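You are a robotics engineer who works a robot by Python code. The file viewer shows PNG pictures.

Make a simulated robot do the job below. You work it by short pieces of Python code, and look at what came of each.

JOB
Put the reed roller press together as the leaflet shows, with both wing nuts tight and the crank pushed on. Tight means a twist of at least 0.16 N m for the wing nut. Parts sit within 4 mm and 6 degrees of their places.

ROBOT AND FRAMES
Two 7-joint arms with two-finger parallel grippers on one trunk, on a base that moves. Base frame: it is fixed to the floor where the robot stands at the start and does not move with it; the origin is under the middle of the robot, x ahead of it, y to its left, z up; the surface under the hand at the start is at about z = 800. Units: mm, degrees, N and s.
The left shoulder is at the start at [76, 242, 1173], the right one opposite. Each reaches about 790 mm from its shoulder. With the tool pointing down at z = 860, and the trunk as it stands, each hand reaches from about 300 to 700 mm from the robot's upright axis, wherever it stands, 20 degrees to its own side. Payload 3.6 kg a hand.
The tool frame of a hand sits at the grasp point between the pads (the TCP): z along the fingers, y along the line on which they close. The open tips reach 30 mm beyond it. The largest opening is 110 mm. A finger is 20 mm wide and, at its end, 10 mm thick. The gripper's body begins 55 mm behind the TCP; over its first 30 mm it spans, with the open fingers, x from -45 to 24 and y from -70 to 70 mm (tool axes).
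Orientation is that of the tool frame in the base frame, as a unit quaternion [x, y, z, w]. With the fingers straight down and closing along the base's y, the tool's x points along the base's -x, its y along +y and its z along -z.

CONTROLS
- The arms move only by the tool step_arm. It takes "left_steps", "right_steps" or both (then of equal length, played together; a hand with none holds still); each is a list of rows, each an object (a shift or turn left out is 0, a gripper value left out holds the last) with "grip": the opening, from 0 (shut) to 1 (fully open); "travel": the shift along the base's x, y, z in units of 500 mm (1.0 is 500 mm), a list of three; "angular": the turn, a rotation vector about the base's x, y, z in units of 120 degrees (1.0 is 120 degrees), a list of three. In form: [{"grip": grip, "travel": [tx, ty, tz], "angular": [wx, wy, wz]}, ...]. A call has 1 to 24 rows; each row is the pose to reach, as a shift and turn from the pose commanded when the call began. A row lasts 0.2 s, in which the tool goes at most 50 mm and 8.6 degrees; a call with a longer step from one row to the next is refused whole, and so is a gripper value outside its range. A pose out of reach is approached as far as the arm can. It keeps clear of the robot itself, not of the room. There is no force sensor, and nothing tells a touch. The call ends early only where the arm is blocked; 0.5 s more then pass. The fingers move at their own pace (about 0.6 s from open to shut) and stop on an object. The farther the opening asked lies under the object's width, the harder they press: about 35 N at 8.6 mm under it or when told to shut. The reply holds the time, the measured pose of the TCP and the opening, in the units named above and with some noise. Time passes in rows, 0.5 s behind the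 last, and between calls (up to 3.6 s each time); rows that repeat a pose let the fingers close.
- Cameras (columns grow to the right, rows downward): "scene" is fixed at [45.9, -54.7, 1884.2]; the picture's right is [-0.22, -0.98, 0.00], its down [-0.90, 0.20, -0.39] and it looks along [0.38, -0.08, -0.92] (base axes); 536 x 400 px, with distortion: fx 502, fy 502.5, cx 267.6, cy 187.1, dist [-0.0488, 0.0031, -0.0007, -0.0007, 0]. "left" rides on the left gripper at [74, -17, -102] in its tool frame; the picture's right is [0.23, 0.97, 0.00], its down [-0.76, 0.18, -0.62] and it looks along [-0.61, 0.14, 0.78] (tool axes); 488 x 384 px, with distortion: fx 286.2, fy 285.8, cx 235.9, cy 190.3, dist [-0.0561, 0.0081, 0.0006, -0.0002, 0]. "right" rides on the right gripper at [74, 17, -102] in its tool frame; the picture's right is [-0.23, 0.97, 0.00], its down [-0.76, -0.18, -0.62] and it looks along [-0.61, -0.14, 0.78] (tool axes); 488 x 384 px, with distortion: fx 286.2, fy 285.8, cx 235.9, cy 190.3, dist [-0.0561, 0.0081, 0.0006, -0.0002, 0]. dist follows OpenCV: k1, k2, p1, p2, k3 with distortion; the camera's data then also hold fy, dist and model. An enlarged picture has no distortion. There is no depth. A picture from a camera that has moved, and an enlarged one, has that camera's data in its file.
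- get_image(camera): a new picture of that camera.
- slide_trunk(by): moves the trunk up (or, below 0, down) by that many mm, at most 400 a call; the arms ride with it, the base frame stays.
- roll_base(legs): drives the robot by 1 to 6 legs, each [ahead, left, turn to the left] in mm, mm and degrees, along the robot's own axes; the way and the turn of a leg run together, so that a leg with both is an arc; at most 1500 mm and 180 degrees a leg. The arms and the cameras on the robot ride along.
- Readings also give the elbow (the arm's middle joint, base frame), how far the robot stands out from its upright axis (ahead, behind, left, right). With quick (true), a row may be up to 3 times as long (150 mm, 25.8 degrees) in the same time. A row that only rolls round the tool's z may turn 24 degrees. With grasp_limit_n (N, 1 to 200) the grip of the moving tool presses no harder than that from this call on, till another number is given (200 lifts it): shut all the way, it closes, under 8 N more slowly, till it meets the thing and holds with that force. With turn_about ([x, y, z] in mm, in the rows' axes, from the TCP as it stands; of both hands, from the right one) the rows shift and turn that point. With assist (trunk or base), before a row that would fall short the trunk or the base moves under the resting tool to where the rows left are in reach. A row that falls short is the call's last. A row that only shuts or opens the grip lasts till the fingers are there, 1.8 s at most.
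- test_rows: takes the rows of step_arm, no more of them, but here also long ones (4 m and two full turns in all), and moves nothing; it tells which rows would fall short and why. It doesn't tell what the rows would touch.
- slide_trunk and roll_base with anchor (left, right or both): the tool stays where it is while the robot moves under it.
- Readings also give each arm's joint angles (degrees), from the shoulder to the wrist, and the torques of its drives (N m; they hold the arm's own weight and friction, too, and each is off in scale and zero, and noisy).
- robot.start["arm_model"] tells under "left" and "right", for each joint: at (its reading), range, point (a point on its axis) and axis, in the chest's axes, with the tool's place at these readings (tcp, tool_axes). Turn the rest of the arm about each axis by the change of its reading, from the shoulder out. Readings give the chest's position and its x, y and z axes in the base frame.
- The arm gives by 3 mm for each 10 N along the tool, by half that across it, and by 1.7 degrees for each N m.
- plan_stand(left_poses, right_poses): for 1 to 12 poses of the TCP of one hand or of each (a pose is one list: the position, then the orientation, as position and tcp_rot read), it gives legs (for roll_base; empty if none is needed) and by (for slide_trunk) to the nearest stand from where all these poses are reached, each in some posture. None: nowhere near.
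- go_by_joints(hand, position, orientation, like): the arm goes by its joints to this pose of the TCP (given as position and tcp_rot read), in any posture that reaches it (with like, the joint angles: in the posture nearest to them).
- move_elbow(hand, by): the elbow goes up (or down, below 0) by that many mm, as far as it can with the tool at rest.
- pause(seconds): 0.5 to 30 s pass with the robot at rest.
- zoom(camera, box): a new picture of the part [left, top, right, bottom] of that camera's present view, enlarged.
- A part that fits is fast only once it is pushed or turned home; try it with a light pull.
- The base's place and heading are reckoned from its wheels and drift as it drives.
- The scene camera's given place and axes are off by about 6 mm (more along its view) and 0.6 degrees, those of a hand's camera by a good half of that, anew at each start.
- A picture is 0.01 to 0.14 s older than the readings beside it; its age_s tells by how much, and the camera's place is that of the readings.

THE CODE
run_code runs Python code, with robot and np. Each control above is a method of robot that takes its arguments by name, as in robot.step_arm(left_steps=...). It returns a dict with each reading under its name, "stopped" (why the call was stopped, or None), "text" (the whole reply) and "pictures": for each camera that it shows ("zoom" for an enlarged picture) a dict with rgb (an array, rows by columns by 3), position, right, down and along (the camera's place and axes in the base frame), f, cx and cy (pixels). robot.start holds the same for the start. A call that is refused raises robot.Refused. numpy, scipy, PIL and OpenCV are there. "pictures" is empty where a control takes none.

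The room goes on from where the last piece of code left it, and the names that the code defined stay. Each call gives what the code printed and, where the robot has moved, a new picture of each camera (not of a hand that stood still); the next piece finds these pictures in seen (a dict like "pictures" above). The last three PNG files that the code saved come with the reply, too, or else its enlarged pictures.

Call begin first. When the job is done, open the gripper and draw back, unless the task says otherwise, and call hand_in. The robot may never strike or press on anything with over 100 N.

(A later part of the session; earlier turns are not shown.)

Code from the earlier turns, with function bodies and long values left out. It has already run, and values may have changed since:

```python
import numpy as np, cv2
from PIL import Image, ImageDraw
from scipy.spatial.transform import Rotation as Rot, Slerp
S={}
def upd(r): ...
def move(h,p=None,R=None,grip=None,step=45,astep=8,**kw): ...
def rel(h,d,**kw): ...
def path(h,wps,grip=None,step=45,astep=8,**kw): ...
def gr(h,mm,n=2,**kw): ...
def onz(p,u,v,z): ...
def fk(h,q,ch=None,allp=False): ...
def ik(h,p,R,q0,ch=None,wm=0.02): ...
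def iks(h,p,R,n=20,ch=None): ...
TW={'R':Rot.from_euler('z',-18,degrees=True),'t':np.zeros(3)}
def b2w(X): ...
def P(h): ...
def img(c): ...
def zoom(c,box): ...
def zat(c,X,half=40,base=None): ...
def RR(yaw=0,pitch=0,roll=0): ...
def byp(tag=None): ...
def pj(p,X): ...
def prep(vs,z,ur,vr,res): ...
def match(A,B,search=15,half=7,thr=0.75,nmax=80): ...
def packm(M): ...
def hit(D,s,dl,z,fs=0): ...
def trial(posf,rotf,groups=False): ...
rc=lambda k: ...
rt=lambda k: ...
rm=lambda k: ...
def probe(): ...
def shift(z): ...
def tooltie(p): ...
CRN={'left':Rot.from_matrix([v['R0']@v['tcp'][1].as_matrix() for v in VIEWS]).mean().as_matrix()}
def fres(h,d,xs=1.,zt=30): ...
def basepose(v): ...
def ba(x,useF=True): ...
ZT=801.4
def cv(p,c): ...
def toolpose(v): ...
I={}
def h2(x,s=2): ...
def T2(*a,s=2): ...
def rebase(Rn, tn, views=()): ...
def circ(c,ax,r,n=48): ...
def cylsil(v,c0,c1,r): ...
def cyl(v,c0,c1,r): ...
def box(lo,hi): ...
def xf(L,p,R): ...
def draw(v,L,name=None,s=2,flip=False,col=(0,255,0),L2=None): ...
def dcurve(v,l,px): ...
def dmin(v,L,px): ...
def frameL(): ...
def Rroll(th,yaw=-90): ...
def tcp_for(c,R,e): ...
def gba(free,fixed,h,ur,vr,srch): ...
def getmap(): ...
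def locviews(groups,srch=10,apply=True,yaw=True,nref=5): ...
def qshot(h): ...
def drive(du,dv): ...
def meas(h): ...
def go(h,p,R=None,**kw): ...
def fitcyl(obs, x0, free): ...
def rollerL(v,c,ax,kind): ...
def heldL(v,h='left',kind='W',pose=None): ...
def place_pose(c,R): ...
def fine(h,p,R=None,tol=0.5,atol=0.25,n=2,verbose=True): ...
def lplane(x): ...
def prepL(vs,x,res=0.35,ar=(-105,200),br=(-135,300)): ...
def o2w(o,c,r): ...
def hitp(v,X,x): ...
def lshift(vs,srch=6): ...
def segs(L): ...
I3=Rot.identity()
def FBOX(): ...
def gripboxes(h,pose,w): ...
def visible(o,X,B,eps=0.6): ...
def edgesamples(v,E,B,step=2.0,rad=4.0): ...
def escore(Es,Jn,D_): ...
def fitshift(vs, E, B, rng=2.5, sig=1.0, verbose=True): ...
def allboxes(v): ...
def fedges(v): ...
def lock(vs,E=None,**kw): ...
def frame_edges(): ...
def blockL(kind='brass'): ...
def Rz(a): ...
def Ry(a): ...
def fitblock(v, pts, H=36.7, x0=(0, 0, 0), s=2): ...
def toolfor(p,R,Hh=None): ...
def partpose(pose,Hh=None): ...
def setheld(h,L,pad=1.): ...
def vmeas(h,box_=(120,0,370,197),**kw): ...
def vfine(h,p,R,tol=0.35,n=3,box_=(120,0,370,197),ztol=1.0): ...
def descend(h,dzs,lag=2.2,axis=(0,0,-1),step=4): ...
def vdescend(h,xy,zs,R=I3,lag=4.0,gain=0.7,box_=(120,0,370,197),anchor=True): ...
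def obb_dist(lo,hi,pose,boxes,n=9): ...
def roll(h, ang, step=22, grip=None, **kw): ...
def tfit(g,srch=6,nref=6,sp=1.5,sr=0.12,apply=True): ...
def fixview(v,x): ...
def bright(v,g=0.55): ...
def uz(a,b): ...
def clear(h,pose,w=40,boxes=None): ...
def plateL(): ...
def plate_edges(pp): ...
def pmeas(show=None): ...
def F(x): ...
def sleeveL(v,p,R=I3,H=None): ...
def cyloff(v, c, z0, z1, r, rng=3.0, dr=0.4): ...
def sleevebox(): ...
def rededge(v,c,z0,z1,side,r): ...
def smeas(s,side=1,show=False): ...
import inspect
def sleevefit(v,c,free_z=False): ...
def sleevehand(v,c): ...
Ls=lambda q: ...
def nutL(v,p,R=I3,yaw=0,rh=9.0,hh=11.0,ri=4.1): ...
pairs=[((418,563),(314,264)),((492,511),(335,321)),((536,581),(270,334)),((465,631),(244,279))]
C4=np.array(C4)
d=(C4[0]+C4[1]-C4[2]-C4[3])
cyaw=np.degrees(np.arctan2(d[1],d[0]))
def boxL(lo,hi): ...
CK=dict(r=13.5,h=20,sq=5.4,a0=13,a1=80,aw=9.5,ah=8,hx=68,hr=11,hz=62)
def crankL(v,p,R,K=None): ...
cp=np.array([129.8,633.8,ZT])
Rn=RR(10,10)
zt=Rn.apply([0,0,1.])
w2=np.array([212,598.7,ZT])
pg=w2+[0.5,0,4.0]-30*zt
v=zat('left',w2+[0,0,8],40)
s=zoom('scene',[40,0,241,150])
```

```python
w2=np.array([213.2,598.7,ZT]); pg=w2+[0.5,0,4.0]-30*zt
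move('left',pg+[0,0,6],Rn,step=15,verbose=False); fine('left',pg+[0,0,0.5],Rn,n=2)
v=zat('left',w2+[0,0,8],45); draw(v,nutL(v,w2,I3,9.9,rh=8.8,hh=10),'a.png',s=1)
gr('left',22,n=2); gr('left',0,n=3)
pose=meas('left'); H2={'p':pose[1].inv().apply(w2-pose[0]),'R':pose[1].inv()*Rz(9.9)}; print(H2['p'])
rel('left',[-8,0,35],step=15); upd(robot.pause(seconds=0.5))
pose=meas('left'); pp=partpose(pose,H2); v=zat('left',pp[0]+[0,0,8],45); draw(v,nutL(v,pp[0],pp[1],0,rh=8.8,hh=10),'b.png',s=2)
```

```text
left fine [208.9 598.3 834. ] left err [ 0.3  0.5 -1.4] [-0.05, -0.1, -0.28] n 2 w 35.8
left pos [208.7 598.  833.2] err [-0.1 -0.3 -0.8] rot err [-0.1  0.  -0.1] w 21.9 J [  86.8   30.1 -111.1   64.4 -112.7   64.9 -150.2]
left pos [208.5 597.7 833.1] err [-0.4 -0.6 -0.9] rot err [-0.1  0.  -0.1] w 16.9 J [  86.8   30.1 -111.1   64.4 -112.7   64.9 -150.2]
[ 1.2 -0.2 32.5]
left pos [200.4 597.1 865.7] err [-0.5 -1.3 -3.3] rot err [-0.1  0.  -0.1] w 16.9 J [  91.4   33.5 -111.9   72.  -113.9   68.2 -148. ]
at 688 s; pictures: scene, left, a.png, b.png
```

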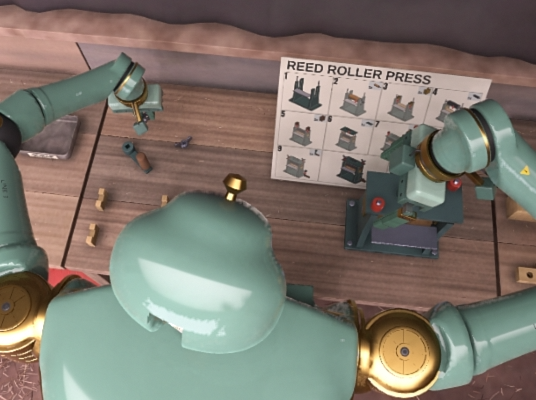

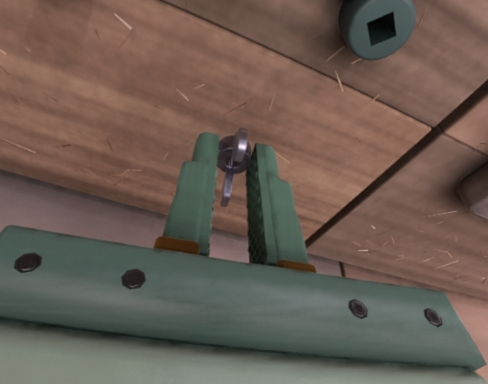

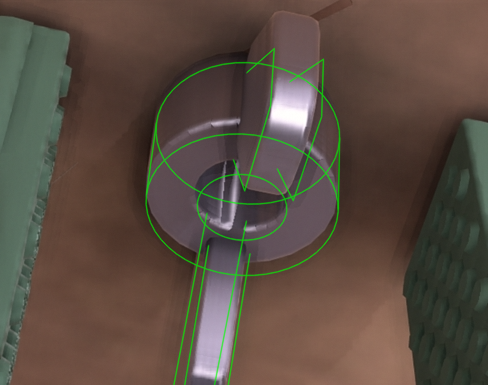

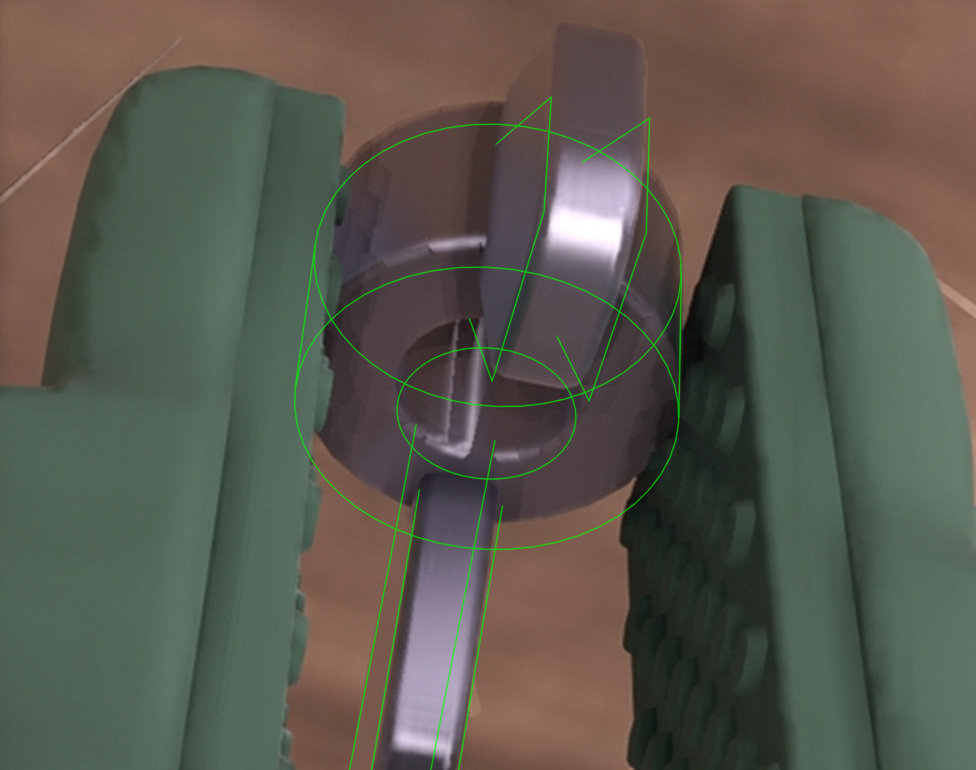

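```python
H2['p']=np.array([1.6,-0.1,34.0])
w2s=np.array([-55,255,ZT])
pt,Rt=toolfor(w2s,Rz(180),H2); print(pt,clear('left',(pt,Rt),30))
path('left',[((150,580,960),RR(10,10)),((40,450,980),RR(90,10)),(pt+[0,0,110],Rt),(pt+[0,0,20],Rt)])
fine('left',pt+[0,0,8],Rt,n=1)
ok=descend('left',[3,2,2,1.5,1.5],lag=1.7)
pose=meas('left'); pp=partpose(pose,H2); print(pp[0]); v=zat('left',pp[0]+[0,0,8],45); draw(v,nutL(v,pp[0],pp[1],0,rh=8.8,hh=10),'b.png',s=1)
```

```text
[-50.7 254.8 835.2] {'rail': 100.6, 'motor': 122.4, 'body': 96.4, 'cam': 80.6, 'fing': 120.8, 'fing2': 133.2, 'wrist': 113.8}
left pos [-48.1 255.5 855.8] err [2.6 0.7 0.6] rot err [-0.2 -0.1  0. ] w 16.9 J [  68.7   -0.9  -91.2   88.2 -142.9  107.7   53.2]
left fine [-52.8 256.2 843.9] left err [-2.2  1.4  0.8] [-0.25, -0.14, -0.13] n 1 w 16.9
  d 3.0 err [ 0.3 -0.3 -0.5] rot [-0.  -0.1  0.1] dT [-0.1  0.6  0.3  0.1  0.  -0.  -0.1] w 16.9
  d 5.0 err [ 1.4 -0.3  0.1] rot [-0.  -0.   0.1] dT [ 0.2  0.5 -0.   0.   0.  -0.  -0.1] w 16.9
  d 7.0 err [ 1.5 -1.3 -1.2] rot [ 0.  -0.1  0.1] dT [ 0.2  0.7 -0.1 -0.3  0.  -0.1 -0.1] w 16.9
  d 8.5 err [ 0.2 -0.3 -1.3] rot [ 0.1 -0.   0.1] dT [ 0.2  0.1  0.1  0.1  0.  -0.  -0.1] w 16.9
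  d 10.0 err [ 0.7 -0.3 -0.2] rot [ 0.1 -0.   0.1] dT [-1.   0.2 -0.6 -0.  -0.1 -0.2 -0.1] w 16.9
[-56.4 256.  799.9]
at 702 s; pictures: scene, left, b.png
```

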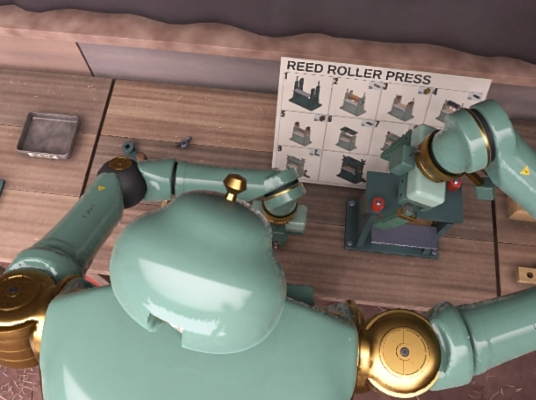

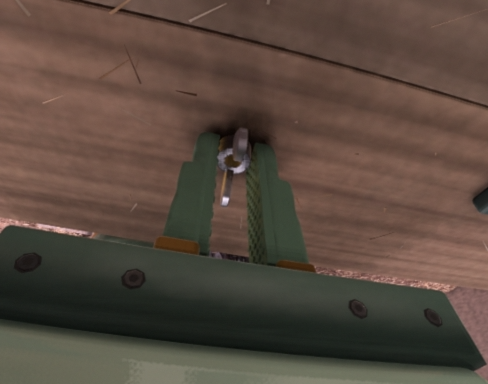

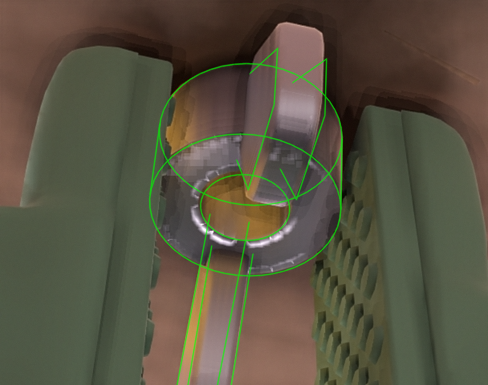

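```python
rel('left',[0,0,0.8],verbose=False)
gr('left',34,n=3); rel('left',[0,0,70],step=15); upd(robot.pause(seconds=0.5))
v=zat('left',w2s+[0,0,8],45); draw(v,nutL(v,[-56,256,ZT],I3,0,rh=8.8,hh=10),'b.png',s=1)
AL=52
def crankgrip(al=AL,xt=6.0,clr=3.0):
    Rt=RR(180,-al); zt=Rt.apply([0,0,1.]); tip=np.array([xt,0,clr+10*np.sin(np.radians(al))]); p=tip-30*zt
    return {'p':Rt.inv().apply(-p),'R':Rt.inv()}
HC=crankgrip(); print(HC['p'],RR(180,-AL).apply([0,0,1.]))
q0=np.array(S['right_joint angles'])
for hub,ang in [((20,380),30),((40,360),10),((30,400),45),((50,380),20)]:
    pt,Rt=toolfor(np.r_[hub,ZT],Rz(ang),HC)
    print(hub,ang,pt,clear('right',(pt,Rt),45)); 
    r=iks('right',pt,Rt)
    print(r if not isinstance(r,list) else r[:4])
```

```text
left pos [-52.6 255.2 833.6] err [ 0.2 -1.1 -1.1] rot err [0. 0. 0.] w 33.9 J [  66.4   -1.3  -92.5   86.1 -143.9  105.3   53.2]
left pos [-52.3 254.8 903.3] err [ 0.6 -1.5 -1.4] rot err [0. 0. 0.] w 33.9 J [  74.    -0.7  -89.2   93.4 -139.9  112.2   55.1]
[-12.3   0.   32. ] [ 0.8 -0.  -0.6]
(20, 380) 30 [  4.7 371.2 830.7] {'rail': 104.6, 'motor': 119.6, 'body': 125.5, 'cam': 148.9, 'fing': 69.2, 'fing2': 127.2, 'wrist': 167.6}
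[ 33.7  19.9 -79.9 111.5 143.4  78.8  39.1] margin 21.0 elbow [-168.7   10.2  943.6]
[  10.9   10.7  -55.4  111.4    1.8  -70.  -126.9] margin 33.0 elbow [-273.3   51.9  903.1]
[-16.1 -22.8 -23.9 111.5   2.9 -54.6 172. ] margin 0.0 elbow [-402.3  214.   941.5]
[ 13.5  12.4 -58.2 111.5 143.1  71.2  17.8] margin 21.0 elbow [-260.1   43.8  905.9]
[ 31.3  19.4 -77.4 111.4   7.3 -78.  -99. ] margin 33.0 elbow [-178.5   12.1  938.1]
[array([ 33.7,  19.9, -79.9, 111.5, 143.4,  78.8,  39.1]), array([  10.9,   10.7,  -55.4,  111.4,    1.8,  -70. , -126.9]), array([-16.1, -22.8, -23.9, 111.5,   2.9, -54.6, 172. ]), array([ 13.5,  12.4, -58.2, 111.5, 143.1,  71.2,  17.8])]
(40, 360) 10 [ 22.6 356.9 830.7] {'rail': 111.7, 'motor': 122.7, 'body': 134.5, 'cam': 142.0, 'fing': 43.9, 'fing2': 95.0, 'wrist': 180.1}
[ 19.6   9.1 -65.1 106.4 124.2  90.3  33.7] margin 32.0 elbow [-231.2   64.3  910.1]
[   6.6    1.   -51.3  106.4  -13.1  -79.1 -111.7] margin 24.0 elbow [-296.1  102.6  899.8]
[ 22.4  10.3 -68.1 106.4  -0.1 -92.3 -89.2] margin 33.0 elbow [-217.6   58.8  914.5]
[array([ 19.6,   9.1, -65.1, 106.4, 124.2,  90.3,  33.7]), array([   6.6,    1. ,  -51.3,  106.4,  -13.1,  -79.1, -111.7]), array([ 22.4,  10.3, -68.1, 106.4,  -0.1, -92.3, -89.2])]
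(30, 400) 45 [ 17.5 387.5 830.7] {'rail': 76.3, 'motor': 92.7, 'body': 94.5, 'cam': 130.8, 'fing': 78.1, 'fing2': 136.1, 'wrist': 130.4}
[ 48.2  23.  -90.3 108.6 161.   61.9  43.8] margin 3.0 elbow [-112.3   -4.   987.5]
[ -5.8 -14.6 -25.  108.6  22.6 -64.6 167.4] margin 5.0 elbow [-355.   174.1  915. ]
[  46.7   23.   -88.7  108.6   14.6  -61.9 -104.7] margin 35.0 elbow [-117.5   -4.1  983. ]
[array([ 48.2,  23. , -90.3, 108.6, 161. ,  61.9,  43.8]), array([ -5.8, -14.6, -25. , 108.6,  22.6, -64.6, 167.4]), array([  46.7,   23. ,  -88.7,  108.6,   14.6,  -61.9, -104.7])]
(50, 380) 20 [ 33.4 374.  830.7] {'rail': 91.1, 'motor': 104.3, 'body': 113.1, 'cam': 130.9, 'fing': 52.4, 'fing2': 111.0, 'wrist': 160.9}
[ 21.    9.9 -63.2 105.5 135.2  79.9  29. ] margin 29.0 elbow [-223.    59.7  912.8]
[  11.9    4.3  -53.2  105.5   -4.4  -74.2 -119. ] margin 27.0 elbow [-267.6   86.2  902. ]
[ 28.1  12.8 -71.  105.5   4.7 -83.5 -96. ] margin 36.0 elbow [-190.    46.3  926.1]
[array([ 21. ,   9.9, -63.2, 105.5, 135.2,  79.9,  29. ]), array([  11.9,    4.3,  -53.2,  105.5,   -4.4,  -74.2, -119. ]), array([ 28.1,  12.8, -71. , 105.5,   4.7, -83.5, -96. ])]
at 705 s; pictures: scene, left, b.png
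```

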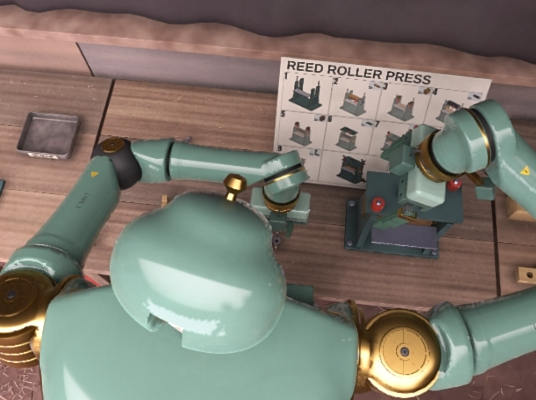

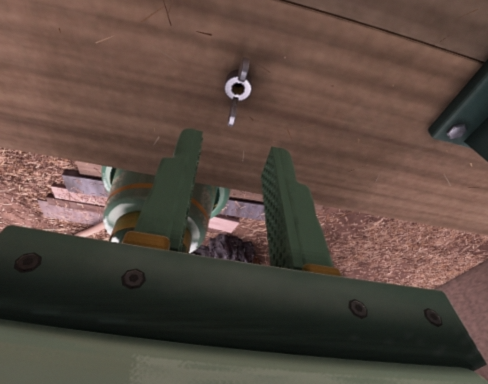

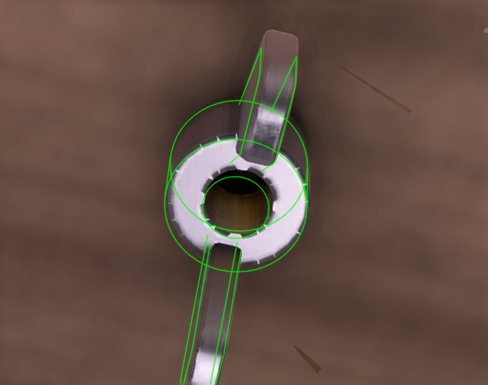

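```python
q0=np.array(S['right_joint angles'])
pt,Rt=toolfor(np.r_[20,380,ZT],Rz(30),HC)
print(ik('right',pt,Rt,q0)); print(fk('right',q0))
print('base',b2w(np.r_[S['robot x, y, heading'][:2],0]))
```

```text
(array([ 107.5,  -23. , -147. ,  107.9, -164. ,   68.8,  121.9]), np.float64(46.52304881109353))
(array([ -55.1,   81.6, 1166. ]), Rotation.from_matrix(array([[-0.1, -1. ,  0. ],
                            [-0.9,  0.1,  0.3],
                            [-0.3, -0. , -0.9]])))
base [-381.1  328.7    0. ]
at 705 s; pictures: none, as the robot has not moved
```

```python
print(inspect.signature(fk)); print(S['chest axes'], S['chest position'])
def chain(h,q,shift=(0,0,0)):
    am=robot.start['arm_model'][h]; pts=np.array(am['point']+[am['tcp']],float); ax=np.array(am['axis'],float); Rt=Rot.from_matrix(np.array(am['tool_axes']).T)
    for i in range(7):
        r=Rot.from_rotvec(ax[i]/np.linalg.norm(ax[i])*np.radians(q[i]-am['at'][i])); o=pts[i].copy()
        pts[i+1:]=r.apply(pts[i+1:]-o)+o; ax[i+1:]=r.apply(ax[i+1:]) if i<6 else ax[i+1:]; Rt=r*Rt
    A=np.array(S['chest axes'],float).reshape(3,3); B=pts@A+np.array(S['chest position'])
    return np.array([b2w(b) for b in B])+shift, TW['R'].inv().apply(ax@A)
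pts,ax=chain('right',q0); print(pts, meas('right')[0], b2w(np.array(S['right_elbow'])))
rng=np.random.default_rng(0)
def sols(h,p,R,shift=(0,0,0),n=25):
    am=robot.start['arm_model'][h]; rg=np.array(am['range']); out=[]
    for k in range(n):
        q,e=ik(h,np.array(p)-shift,R,rng.uniform(rg[:,0]*0.8,rg[:,1]*0.8))
        if e<1: out.append(q)
    return out
for sh in [(-50,100,0),(-50,170,0),(-50,170,-100)]:
  for hub,ang in [((20,380),30),((20,380),60)]:
    pt,Rt=toolfor(np.r_[hub,ZT],Rz(ang),HC); print(sh,hub,ang)
    ss=sols('right',pt,Rt,sh,14); rg=np.array(robot.start['arm_model']['right']['range'])
    for q in sorted(ss,key=lambda q:-chain('right',q,sh)[0][3][2])[:4]: print('   ',q.round(0),'m',np.minimum(q-rg[:,0],rg[:,1]-q).min().round(0),'elbow',chain('right',q,sh)[0][3].round(0))
```

```text
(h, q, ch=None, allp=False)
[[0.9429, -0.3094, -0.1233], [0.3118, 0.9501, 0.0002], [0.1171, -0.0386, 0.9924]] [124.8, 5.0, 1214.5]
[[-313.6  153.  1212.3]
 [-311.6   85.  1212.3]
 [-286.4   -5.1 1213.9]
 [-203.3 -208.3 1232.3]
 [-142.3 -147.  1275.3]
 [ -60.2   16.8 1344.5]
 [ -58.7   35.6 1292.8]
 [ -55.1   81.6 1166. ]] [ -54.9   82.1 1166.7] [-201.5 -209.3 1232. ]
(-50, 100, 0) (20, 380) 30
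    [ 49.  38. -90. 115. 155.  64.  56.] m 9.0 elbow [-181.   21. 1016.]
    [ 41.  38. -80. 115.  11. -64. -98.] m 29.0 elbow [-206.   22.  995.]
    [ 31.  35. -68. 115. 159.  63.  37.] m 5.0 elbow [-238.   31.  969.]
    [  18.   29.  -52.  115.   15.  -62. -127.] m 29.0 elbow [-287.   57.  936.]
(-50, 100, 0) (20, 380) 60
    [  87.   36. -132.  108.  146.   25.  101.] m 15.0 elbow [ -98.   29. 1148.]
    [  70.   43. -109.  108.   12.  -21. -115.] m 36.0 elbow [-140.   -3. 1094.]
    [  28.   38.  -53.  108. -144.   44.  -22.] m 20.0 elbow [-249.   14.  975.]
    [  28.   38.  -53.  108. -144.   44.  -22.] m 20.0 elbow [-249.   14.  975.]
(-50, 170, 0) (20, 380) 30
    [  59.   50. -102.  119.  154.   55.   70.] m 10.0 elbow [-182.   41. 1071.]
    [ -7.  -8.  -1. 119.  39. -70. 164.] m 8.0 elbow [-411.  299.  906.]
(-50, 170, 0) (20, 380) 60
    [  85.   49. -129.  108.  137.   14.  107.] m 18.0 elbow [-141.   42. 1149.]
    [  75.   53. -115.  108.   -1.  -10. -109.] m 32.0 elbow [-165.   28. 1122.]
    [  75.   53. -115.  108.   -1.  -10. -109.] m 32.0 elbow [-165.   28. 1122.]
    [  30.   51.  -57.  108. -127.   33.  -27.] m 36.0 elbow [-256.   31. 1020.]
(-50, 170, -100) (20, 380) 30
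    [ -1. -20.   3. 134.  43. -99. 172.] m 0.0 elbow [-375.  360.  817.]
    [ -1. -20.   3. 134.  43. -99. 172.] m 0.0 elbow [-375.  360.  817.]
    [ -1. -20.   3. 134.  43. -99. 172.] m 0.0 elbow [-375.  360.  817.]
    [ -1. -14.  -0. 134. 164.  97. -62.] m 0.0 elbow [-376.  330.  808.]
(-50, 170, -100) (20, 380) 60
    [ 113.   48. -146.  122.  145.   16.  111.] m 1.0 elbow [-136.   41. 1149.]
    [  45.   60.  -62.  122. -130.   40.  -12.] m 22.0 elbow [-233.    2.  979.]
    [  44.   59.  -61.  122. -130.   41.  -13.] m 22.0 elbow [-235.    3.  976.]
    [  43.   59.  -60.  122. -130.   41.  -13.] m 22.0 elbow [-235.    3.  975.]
at 705 s; pictures: none, as the robot has not moved
```

```python
rg=np.array(robot.start['arm_model']['right']['range'])
def boxd(X,lo,hi): return np.linalg.norm(np.maximum(0,np.maximum(np.array(lo)-X,X-np.array(hi))),axis=-1)
def armclear(h,q,sh=(0,0,0)):
    pts,ax=chain(h,q,sh); seg=np.vstack([np.linspace(pts[2],pts[3],8),np.linspace(pts[3],pts[5],12)])
    return (boxd(seg,(-56,-105,800),(56,105,1042)).min()-55).round(0),(seg[:,2].min()-55-ZT).round(0)
for sh in [(0,0,0),(-50,100,0),(-50,200,0)]:
  for hub,ang in [((60,460),90),((60,460),110),((0,400),100),((60,460),130)]:
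    pt,Rt=toolfor(np.r_[hub,ZT],Rz(ang),HC); best=[]
    for seed in ([90,50,-100,100,-100,50,-40],[70,50,-80,90,-100,60,-60],[100,40,-110,90,-60,40,-60]):
        q,e=ik('right',pt-sh,Rt,np.array(seed,float))
        if e<1: best.append(q)
    for q in best[:2]: print(sh,hub,ang,q.round(0),'m',np.minimum(q-rg[:,0],rg[:,1]-q).min().round(0),'elbow',chain('right',q,sh)[0][3].round(0),armclear('right',q,sh))
```

```text
(0, 0, 0) (60, 460) 90 [  61.   15.  -88.   79. -100.   36.  -51.] m 38.0 elbow [ -60.   43. 1030.] (np.float64(-55.0), np.float64(91.0))
(0, 0, 0) (60, 460) 90 [  61.   15.  -88.   79. -100.   36.  -51.] m 38.0 elbow [ -60.   43. 1030.] (np.float64(-55.0), np.float64(91.0))
(0, 0, 0) (60, 460) 110 [ 62.   7. -83.  60. -85.  61. -95.] m 30.0 elbow [ -53.   86. 1036.] (np.float64(-55.0), np.float64(91.0))
(0, 0, 0) (60, 460) 110 [ 62.   7. -83.  60. -85.  61. -95.] m 30.0 elbow [ -53.   86. 1036.] (np.float64(-55.0), np.float64(91.0))
(0, 0, 0) (0, 400) 100 [ 56.  26. -86.  93. -99.  43. -64.] m 49.0 elbow [ -85.  -20. 1023.] (np.float64(-55.0), np.float64(91.0))
(0, 0, 0) (0, 400) 100 [ 56.  26. -86.  93. -99.  43. -64.] m 49.0 elbow [ -85.  -20. 1023.] (np.float64(-55.0), np.float64(91.0))
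(0, 0, 0) (60, 460) 130 [  67.  -12.  -85.   21.  -86.   92. -136.] m 11.0 elbow [ -54.  189. 1067.] (np.float64(31.0), np.float64(91.0))
(0, 0, 0) (60, 460) 130 [  67.  -12.  -85.   21.  -86.   92. -136.] m 11.0 elbow [ -54.  189. 1067.] (np.float64(31.0), np.float64(91.0))
(-50, 100, 0) (60, 460) 90 [ 59.  25. -79.  76. -88.  47. -76.] m 48.0 elbow [-124.   86. 1034.] (np.float64(-16.0), np.float64(91.0))
(-50, 100, 0) (60, 460) 90 [ 59.  25. -79.  76. -88.  47. -76.] m 48.0 elbow [-124.   86. 1034.] (np.float64(-16.0), np.float64(91.0))
(-50, 100, 0) (60, 460) 110 [  63.   15.  -79.   55.  -83.   73. -111.] m 38.0 elbow [-101.  139. 1045.] (np.float64(-0.0), np.float64(91.0))
(-50, 100, 0) (60, 460) 110 [  63.   15.  -79.   55.  -83.   73. -111.] m 38.0 elbow [-101.  139. 1045.] (np.float64(-0.0), np.float64(91.0))
(-50, 100, 0) (0, 400) 100 [ 54.  36. -77.  87. -87.  56. -88.] m 57.0 elbow [-156.   30. 1034.] (np.float64(-31.0), np.float64(91.0))
(-50, 100, 0) (0, 400) 100 [ 54.  36. -77.  87. -87.  56. -88.] m 57.0 elbow [-156.   30. 1034.] (np.float64(-31.0), np.float64(91.0))
(-50, 200, 0) (60, 460) 90 [ 54.  37. -73.  80. -84.  55. -89.] m 60.0 elbow [-156.  123. 1039.] (np.float64(22.0), np.float64(91.0))
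(-50, 200, 0) (60, 460) 90 [ 54.  37. -73.  80. -84.  55. -89.] m 60.0 elbow [-156.  123. 1039.] (np.float64(22.0), np.float64(91.0))
(-50, 200, 0) (60, 460) 110 [  61.   28.  -76.   61.  -83.   80. -119.] m 51.0 elbow [-119.  171. 1050.] (np.float64(33.0), np.float64(91.0))
(-50, 200, 0) (60, 460) 110 [  61.   28.  -76.   61.  -83.   80. -119.] m 51.0 elbow [-119.  171. 1050.] (np.float64(33.0), np.float64(91.0))
(-50, 200, 0) (0, 400) 100 [  49.   48.  -70.   87.  -83.   65. -103.] m 57.0 elbow [-193.   78. 1048.] (np.float64(2.0), np.float64(91.0))
(-50, 200, 0) (0, 400) 100 [  49.   48.  -70.   87.  -83.   65. -103.] m 57.0 elbow [-193.   78. 1048.] (np.float64(2.0), np.float64(91.0))
(-50, 200, 0) (60, 460) 130 [  70.   12.  -86.   31.  -88.  106. -153.] m 19.0 elbow [ -84.  257. 1070.] (np.float64(102.0), np.float64(91.0))
(-50, 200, 0) (60, 460) 130 [  70.   12.  -86.   31.  -88.  106. -153.] m 19.0 elbow [ -84.  257. 1070.] (np.float64(102.0), np.float64(91.0))
at 705 s; pictures: none, as the robot has not moved
```

```python
hd=cp+Rz(cyaw).apply([CK['hx'],0,0]); print(hd)
Rc=RR(180)
path('left',[((0,400,980),Rc),(hd+[0,0,150],Rc),(hd+[0,0,115],Rc)],grip=50/110)
fine('left',hd+[0,0,115],Rc,n=1)
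v=zat('left',cp*0.4+hd*0.6+[0,0,30],85); draw(v,crankL(v,cp,Rz(cyaw)),'a.png')
```

```text
[ 87.4 581.9 801.4]
left pos [ 87.4 581.7 915.2] err [ 0.  -0.2 -1.2] rot err [0.4 0.3 0.2] w 49.8 J [  80.9   47.6  -87.8  100.5 -133.2   99.7   21.4]
Traceback (most recent call last):
  File "code156", line 4, in <module>
    fine('left',hd+[0,0,115],Rc,n=1)
    ~~~~^^^^^^^^^^^^^^^^^^^^^^^^^^^^
  File "code49", line 6, in fine
    pm,Rm=meas(h); e=p-pm; a=np.degrees((R*Rm.inv()).as_rotvec()); CMD[h]=(pm,Rm)
          ~~~~^^^
  File "code43", line 3, in meas
    v=img(h); return toolpose(v)
  File "code27", line 5, in cv
    q['p0']=b2w(p['position']); q['R0']=Rc(p)@TW['R'].as_matrix()
                                        ~~^^^
TypeError: 'scipy.spatial.transform._rotation.Rotation' object is not callable
at 708 s; pictures: scene, left
```

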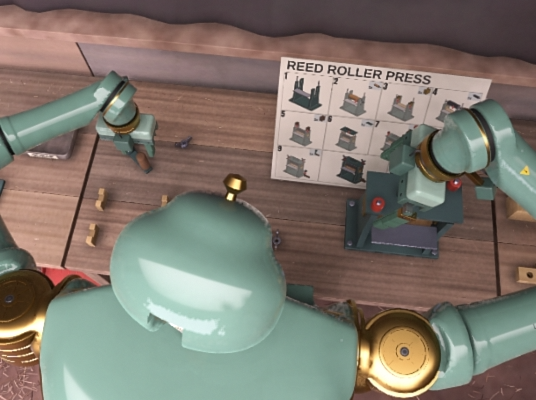

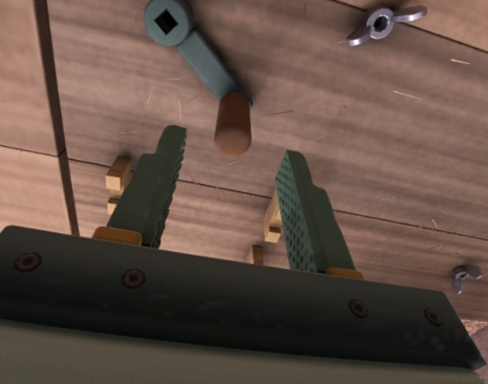

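```python
import types,dis,builtins
def gnames(co):
    out=set(i.argval for i in dis.get_instructions(co) if i.opname in('LOAD_GLOBAL','LOAD_NAME'))
    for k in co.co_consts:
        if isinstance(k,types.CodeType): out|=gnames(k)
    return out
mine='Rc rg rng sols chain pts ax cp hd pg zt Rn x c a b d s f r h e boxL H2 HC am tcp q0 AL CK pairs Ls v z p R pt Rt pp pose hp sd mn x2 x3 C4 cyaw w2 w2s ss sh hub ang best seed q ok yaw boxd armclear nutL crankL sR2 zb ga gb'.split()
G_=globals()
for n_,f_ in list(G_.items()):
    if isinstance(f_,types.FunctionType) and f_.__code__.co_filename.startswith('code'):
        u_=gnames(f_.__code__)&set(mine)
        if u_: print(n_,f_.__code__.co_filename,u_)
dis.dis(cv)
```

```text
cv code27 {'Rc'}
Ls code135 {'v'}
crankL code147 {'CK', 'boxL'}
sols code154 {'rng'}
armclear code155 {'boxd', 'chain'}
  3           RESUME                   0

  4           LOAD_GLOBAL              1 (dict + NULL)
              LOAD_FAST                0 (p)
              CALL                     1
              STORE_FAST_LOAD_FAST    33 (q, c)
              LOAD_FAST                2 (q)
              LOAD_CONST               1 ('cam')
              STORE_SUBSCR

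  5           LOAD_GLOBAL              3 (b2w + NULL)
              LOAD_FAST                0 (p)
              LOAD_CONST               2 ('position')
              BINARY_SUBSCR
              CALL                     1
              LOAD_FAST                2 (q)
              LOAD_CONST               3 ('p0')
              STORE_SUBSCR
              LOAD_GLOBAL              5 (Rc + NULL)
              LOAD_FAST                0 (p)
              CALL                     1
              LOAD_GLOBAL              6 (TW)
              LOAD_CONST               4 ('R')
              BINARY_SUBSCR
              LOAD_ATTR                9 (as_matrix + NULL|self)
              CALL                     0
              BINARY_OP                4 (@)
              LOAD_FAST                2 (q)
              LOAD_CONST               5 ('R0')
              STORE_SUBSCR

  6           LOAD_FAST                1 (c)
              LOAD_CONST               6 ('scene')
              COMPARE_OP             119 (bool(!=))
              POP_JUMP_IF_FALSE       96 (to L1)

  7           LOAD_GLOBAL             11 (P + NULL)
              LOAD_FAST                1 (c)
              CALL                     1
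              LOAD_GLOBAL             13 (Q + NULL)
              LOAD_FAST                1 (c)
              CALL                     1
              BUILD_TUPLE              2
              LOAD_FAST                2 (q)
              LOAD_CONST               7 ('tcp')
              STORE_SUBSCR
              LOAD_GLOBAL             15 (W + NULL)
              LOAD_FAST                1 (c)
              CALL                     1
              LOAD_FAST                2 (q)
              LOAD_CONST               8 ('w')
              STORE_SUBSCR
              LOAD_GLOBAL             17 (list + NULL)
              LOAD_GLOBAL             18 (S)
              LOAD_FAST                1 (c)
              LOAD_CONST               9 ('_joint angles')
              BINARY_OP                0 (+)
              BINARY_SUBSCR
              CALL                     1
              LOAD_FAST                2 (q)
              LOAD_CONST              10 ('J')
              STORE_SUBSCR
              LOAD_FAST                2 (q)
              LOAD_CONST               3 ('p0')
              BINARY_SUBSCR
              LOAD_FAST                2 (q)
              LOAD_CONST               5 ('R0')
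              BINARY_SUBSCR
              BUILD_TUPLE              2
              LOAD_FAST                2 (q)
              LOAD_CONST              11 ('raw')
              STORE_SUBSCR

  8           LOAD_GLOBAL             21 (basepose + NULL)
              LOAD_FAST                2 (q)
              CALL                     1
              UNPACK_SEQUENCE          2
              LOAD_FAST                2 (q)
              LOAD_CONST               3 ('p0')
              STORE_SUBSCR
              LOAD_FAST                2 (q)
              LOAD_CONST               5 ('R0')
              STORE_SUBSCR

  9   L1:     LOAD_GLOBAL             23 (setcam + NULL)
              LOAD_FAST                2 (q)
              CALL                     1
              RETURN_VALUE
at 708 s; pictures: none, as the robot has not moved
```

```python
def Rc(p):
    M=np.array([p['right'],p['down'],p['along']],float); U,_,Vt=np.linalg.svd(M); return U@Vt
v=img('left'); print(np.round(v['raw'][1]@v['tcp'][1].as_matrix()-CRN['left'],4)); print(toolpose(v)[0],P('left'))
o=I['c1']; print(np.round(o['raw'][1]@o['tcp'][1].as_matrix()-CRN['left'],4))
Rk=RR(180)
fine('left',hd+[0,0,115],Rk,n=1)
v=zat('left',cp*0.4+hd*0.6+[0,0,30],85); draw(v,crankL(v,cp,Rz(cyaw)),'a.png')
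```

```text
[[-0.  0. -0.]
 [-0. -0.  0.]
 [ 0.  0.  0.]]
[ 87.5 581.6 915. ] [ 87.4 581.4 915.4]
[[ 0. -0.  0.]
 [ 0.  0. -0.]
 [-0. -0. -0.]]
left fine [ 89.1 581.9 916. ] left err [ 1.7  0.  -0.4] [-0.16, 0.16, -0.2] n 1 w 49.8
at 710 s; pictures: scene, a.png
```

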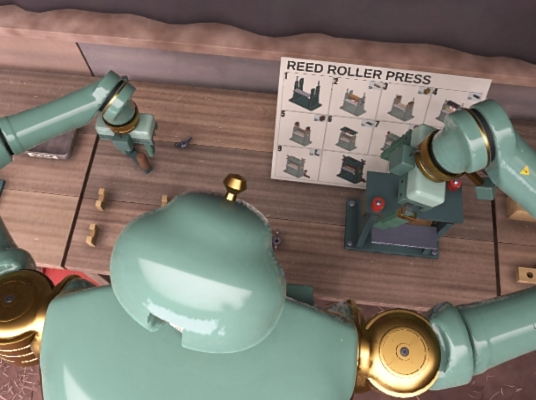

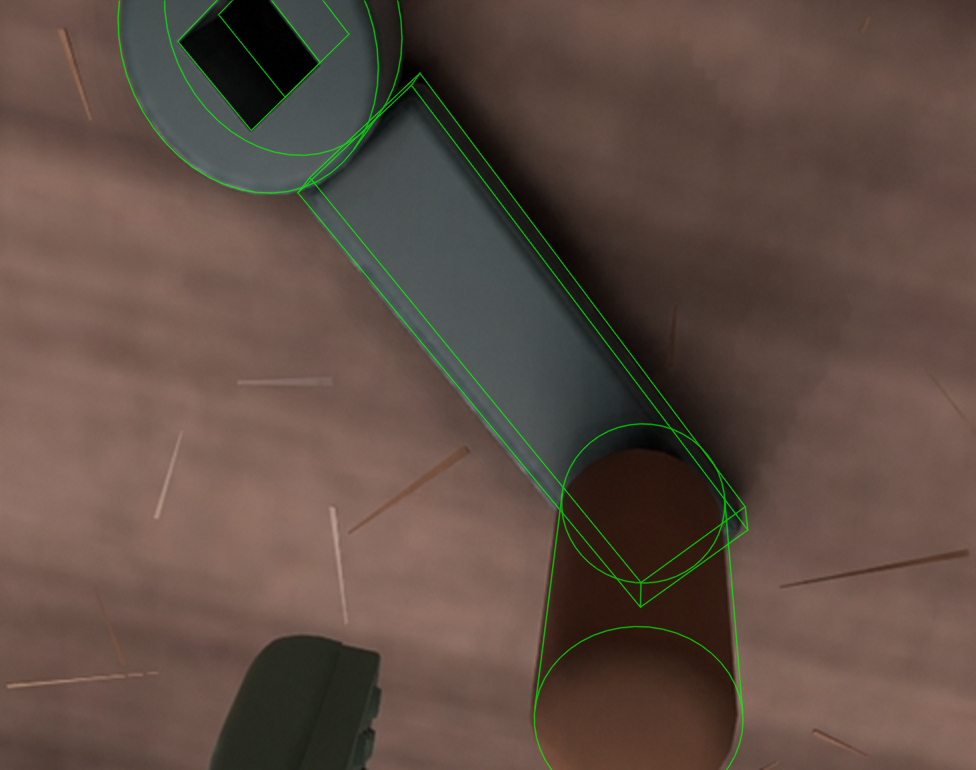

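```python
move('left',hd+[0,0,52],Rk,step=20,verbose=False); fine('left',hd+[0,0,52],Rk,n=1)
gr('left',27,n=2); gr('left',0,n=3)
pose=meas('left'); HK={'p':pose[1].inv().apply(cp-pose[0]),'R':pose[1].inv()*Rz(cyaw)}
rel('left',[0,0,45],step=12); upd(robot.pause(seconds=0.6))
pose=meas('left'); pp=partpose(pose,HK); v=img('left'); draw(v,crankL(v,*pp),'a.png')
```

```text
left fine [ 87.2 580.2 853.2] left err [-0.2 -1.7 -0.2] [0.0, -0.25, 0.34] n 1 w 49.8
left pos [ 85.7 581.8 853.2] err [-1.5  1.6  0. ] rot err [0. 0. 0.] w 26.7 J [  73.5   45.6  -88.2   95.9 -135.6   91.6   23.5]
left pos [ 86.  581.7 853. ] err [-1.2  1.5 -0.2] rot err [0. 0. 0.] w 20.9 J [  73.5   45.5  -88.2   95.8 -135.7   91.6   23.6]
left pos [ 86.  578.4 895.1] err [-1.2 -1.8 -3.1] rot err [-0.1  0.   0. ] w 20.9 J [  78.4   47.4  -87.6  100.2 -134.2   97.    22.7]
at 717 s; pictures: scene, left, a.png
```

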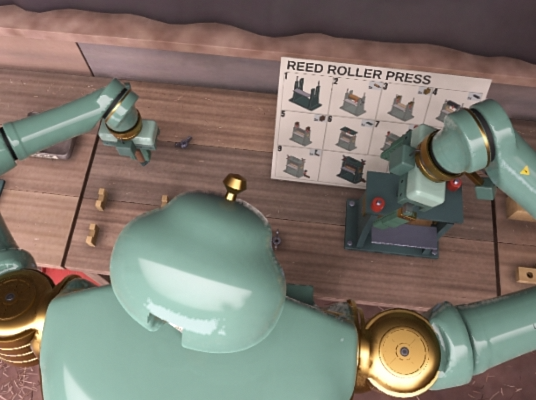

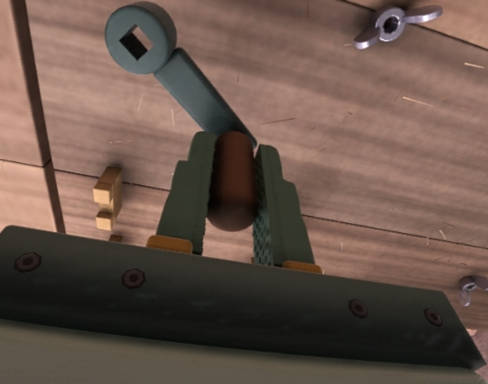

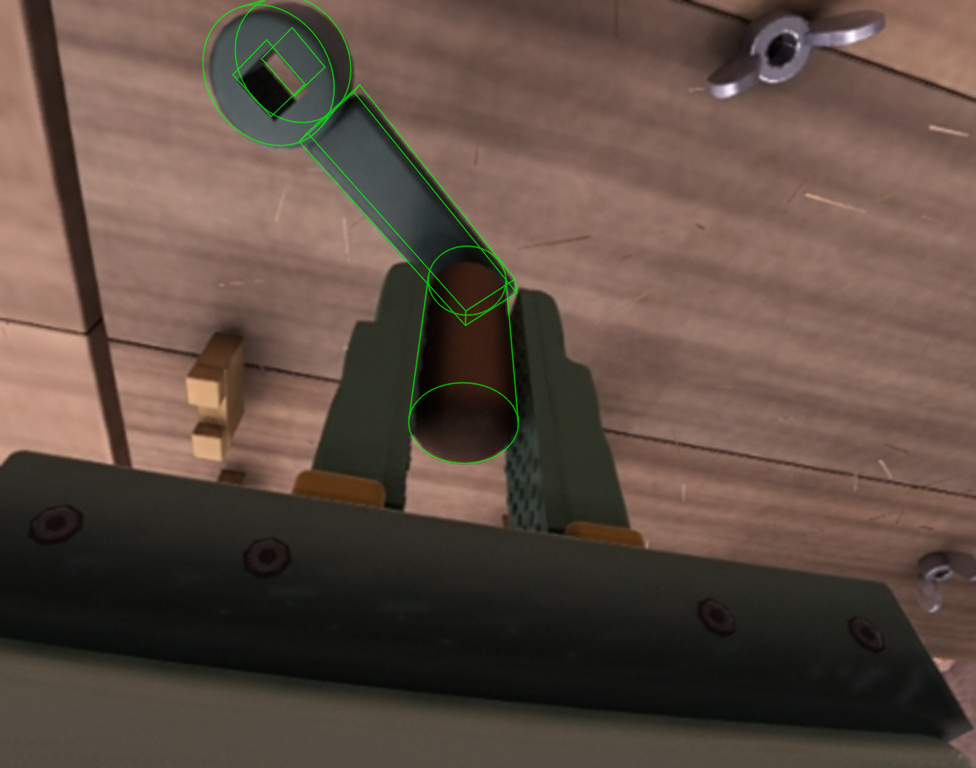

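```python
cps=np.array([78,525,ZT]); cys=92
pt,Rt=toolfor(cps,Rz(cys),HK); print(pt)
path('left',[(pt+[0,0,48],RR(110)),(pt+[0,0,48],Rt),(pt+[0,0,15],Rt)],step=25,astep=7)
fine('left',pt+[0,0,8],Rt,n=1)
ok=descend('left',[3,2,2,1.5,1.2],lag=1.7)
pose=meas('left'); pp=partpose(pose,HK); print(pp[0]); v=img('left'); draw(v,crankL(v,*pp),'a.png',s=1)
```

```text
[ 75.9 593.  853.6]
left pos [ 74.9 593.2 868.5] err [-1.   0.2 -0.1] rot err [ 0.5 -0.2  0. ] w 20.9 J [  89.3   47.8 -108.   100.3 -123.1   80.2 -107.5]
left fine [ 76.9 591.7 861.5] left err [ 1.  -1.3 -0.2] [-0.1, 0.2, 0.03] n 1 w 20.9
  d 3.0 err [-1.   1.7 -0.5] rot [-0. -0.  0.] dT [ 0.   0.7  0.  -0.4  0.   0.  -0.1] w 20.9
  d 5.0 err [-0.6  1.  -0.3] rot [-0.1 -0.   0.1] dT [-0.1  0.3  0.2 -0.3  0.  -0.  -0.1] w 20.9
  d 7.0 err [-0.6  0.4 -1.1] rot [-0.1  0.  -0. ] dT [-0.4  0.2  0.1  0.1 -0.1  0.1 -0.1] w 20.9
  d 8.5 err [-0.4  0.5  0. ] rot [-0.1  0.   0.1] dT [-0.7  0.1 -0.2 -0.  -0.1 -0.1 -0.1] w 20.9
  d 9.7 err [-0.3  0.4  1.1] rot [-0.   0.   0.1] dT [-1.8  0.  -1.  -0.5 -0.1 -0.3 -0.1] w 20.9
[ 78.7 524.  800.8]
at 730 s; pictures: scene, left, a.png
```

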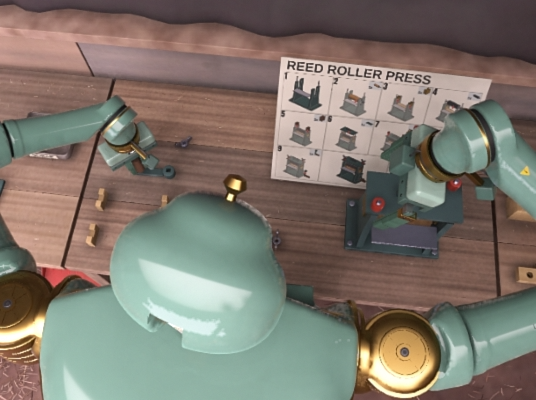

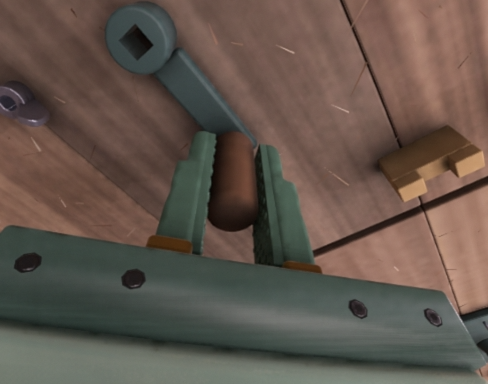

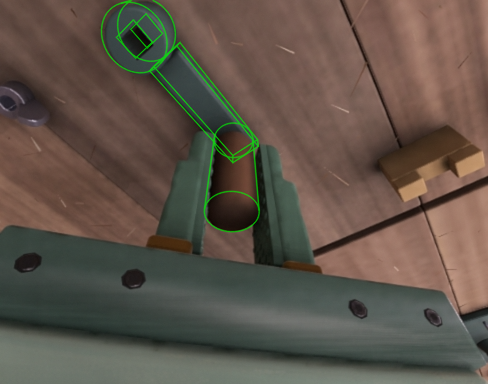

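```python
rel('left',[0,0,1.5],verbose=False); gr('left',42,n=3); rel('left',[0,0,75],step=20); upd(robot.pause(seconds=0.5))
v=img('left'); draw(v,crankL(v,[78.7,524,ZT],Rz(cys)),'b.png',s=1)
Image.fromarray(cv2.resize(I['w1c']['rgb'],None,fx=2,fy=2)).save('a.png')
```

```text
left pos [ 77.  591.1 852.7] err [ 0.1 -0.6 -0.6] rot err [0.1 0.  0.1] w 41.8 J [  87.2   46.8 -107.9   98.  -122.8   78.3 -107.8]
left pos [ 74.8 590.4 928.2] err [-2.1 -1.3 -0.1] rot err [ 0.1 -0.1  0.1] w 41.8 J [  96.5   50.1 -106.6  104.5 -120.    87.4 -110.5]
at 733 s; pictures: scene, left, b.png, a.png
```

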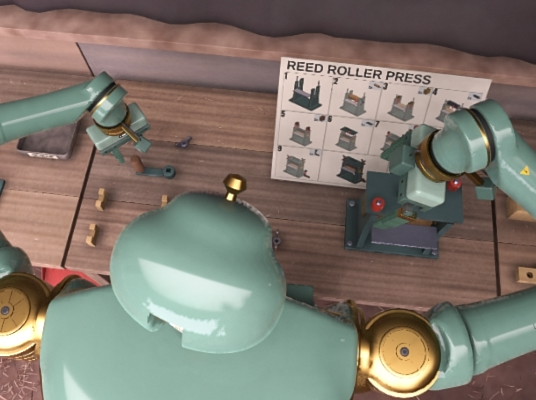

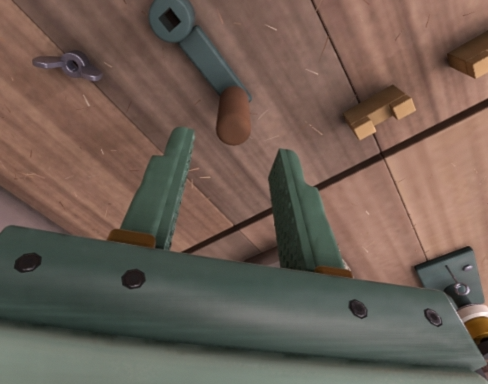

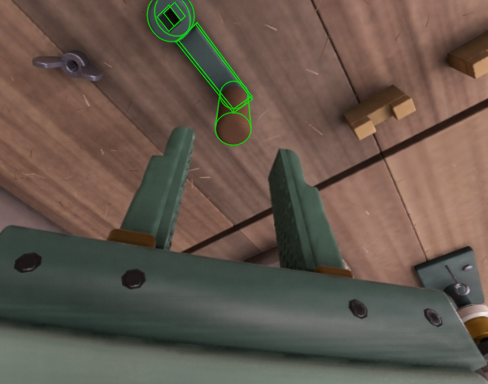

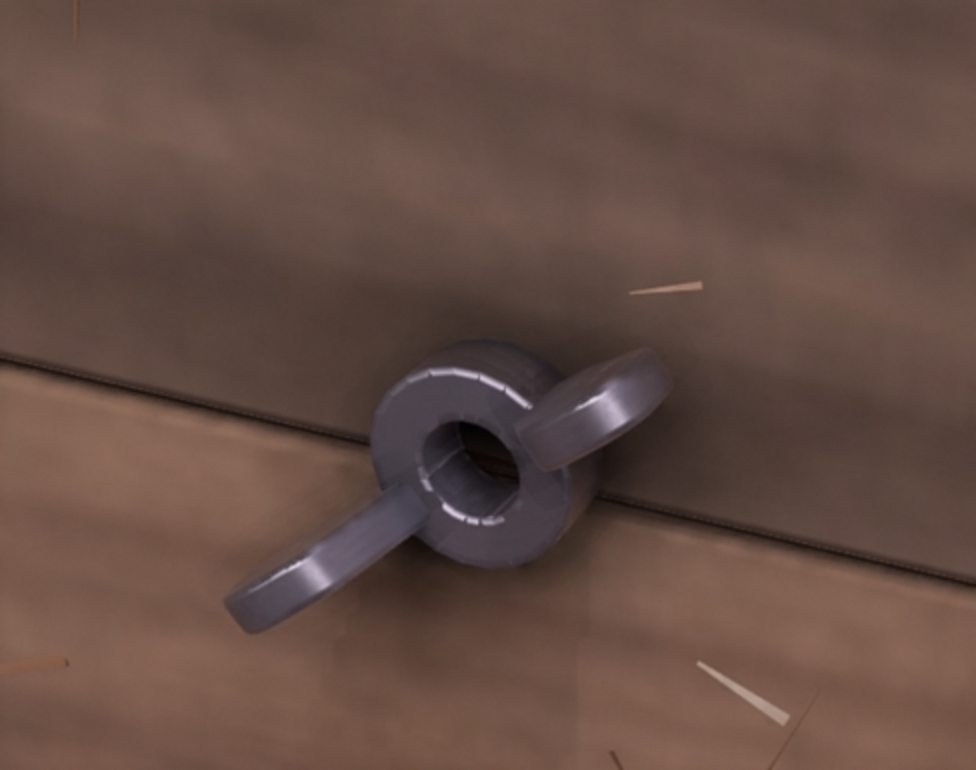

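```python
v=I['w1c']; c=onz(v,470/2,469/2,ZT+10); a=onz(v,615/2,405/2,ZT+22); b=onz(v,312/2,577/2,ZT+22); wy=np.degrees(np.arctan2(*(a-b)[1::-1])); print(c,a,b,wy,(a+b)/2)
w1=np.r_[c[:2],ZT]; Rn=RR(wy); print(clear('left',(w1+[0,0,33],Rn),36))
path('left',[((110,550,945),RR(80)),(w1+[0,0,100],Rn),(w1+[0,0,70],Rn)],grip=36/110)
fine('left',w1+[0,0,70],Rn,n=1)
v=zat('left',w1+[0,0,8],40); I['w1d']=v
draw(v,nutL(v,w1,I3,wy,rh=8.8,hh=10),'a.png')
```

```text
[159.5 505.4 811.4] [146.5 521.5 823.4] [167.8 495.5 823.4] 129.3259973627609 [157.1 508.5 823.4]
{'rail': 79.8, 'motor': 96.8, 'body': 45.5, 'cam': 40.2, 'fing': 155.8, 'fing2': 127.5, 'wrist': 45.1}
left pos [158.1 506.6 871.5] err [-1.5  1.3  0.1] rot err [ 0.1  0.1 -0.4] w 35.9 J [  82.5   27.1  -94.7   75.1 -126.8   90.6  -30. ]
left fine [159.6 504.6 869.8] left err [ 0.1 -0.8 -1.6] [-0.31, -0.1, 0.51] n 1 w 35.9
at 739 s; pictures: scene, left, a.png
```

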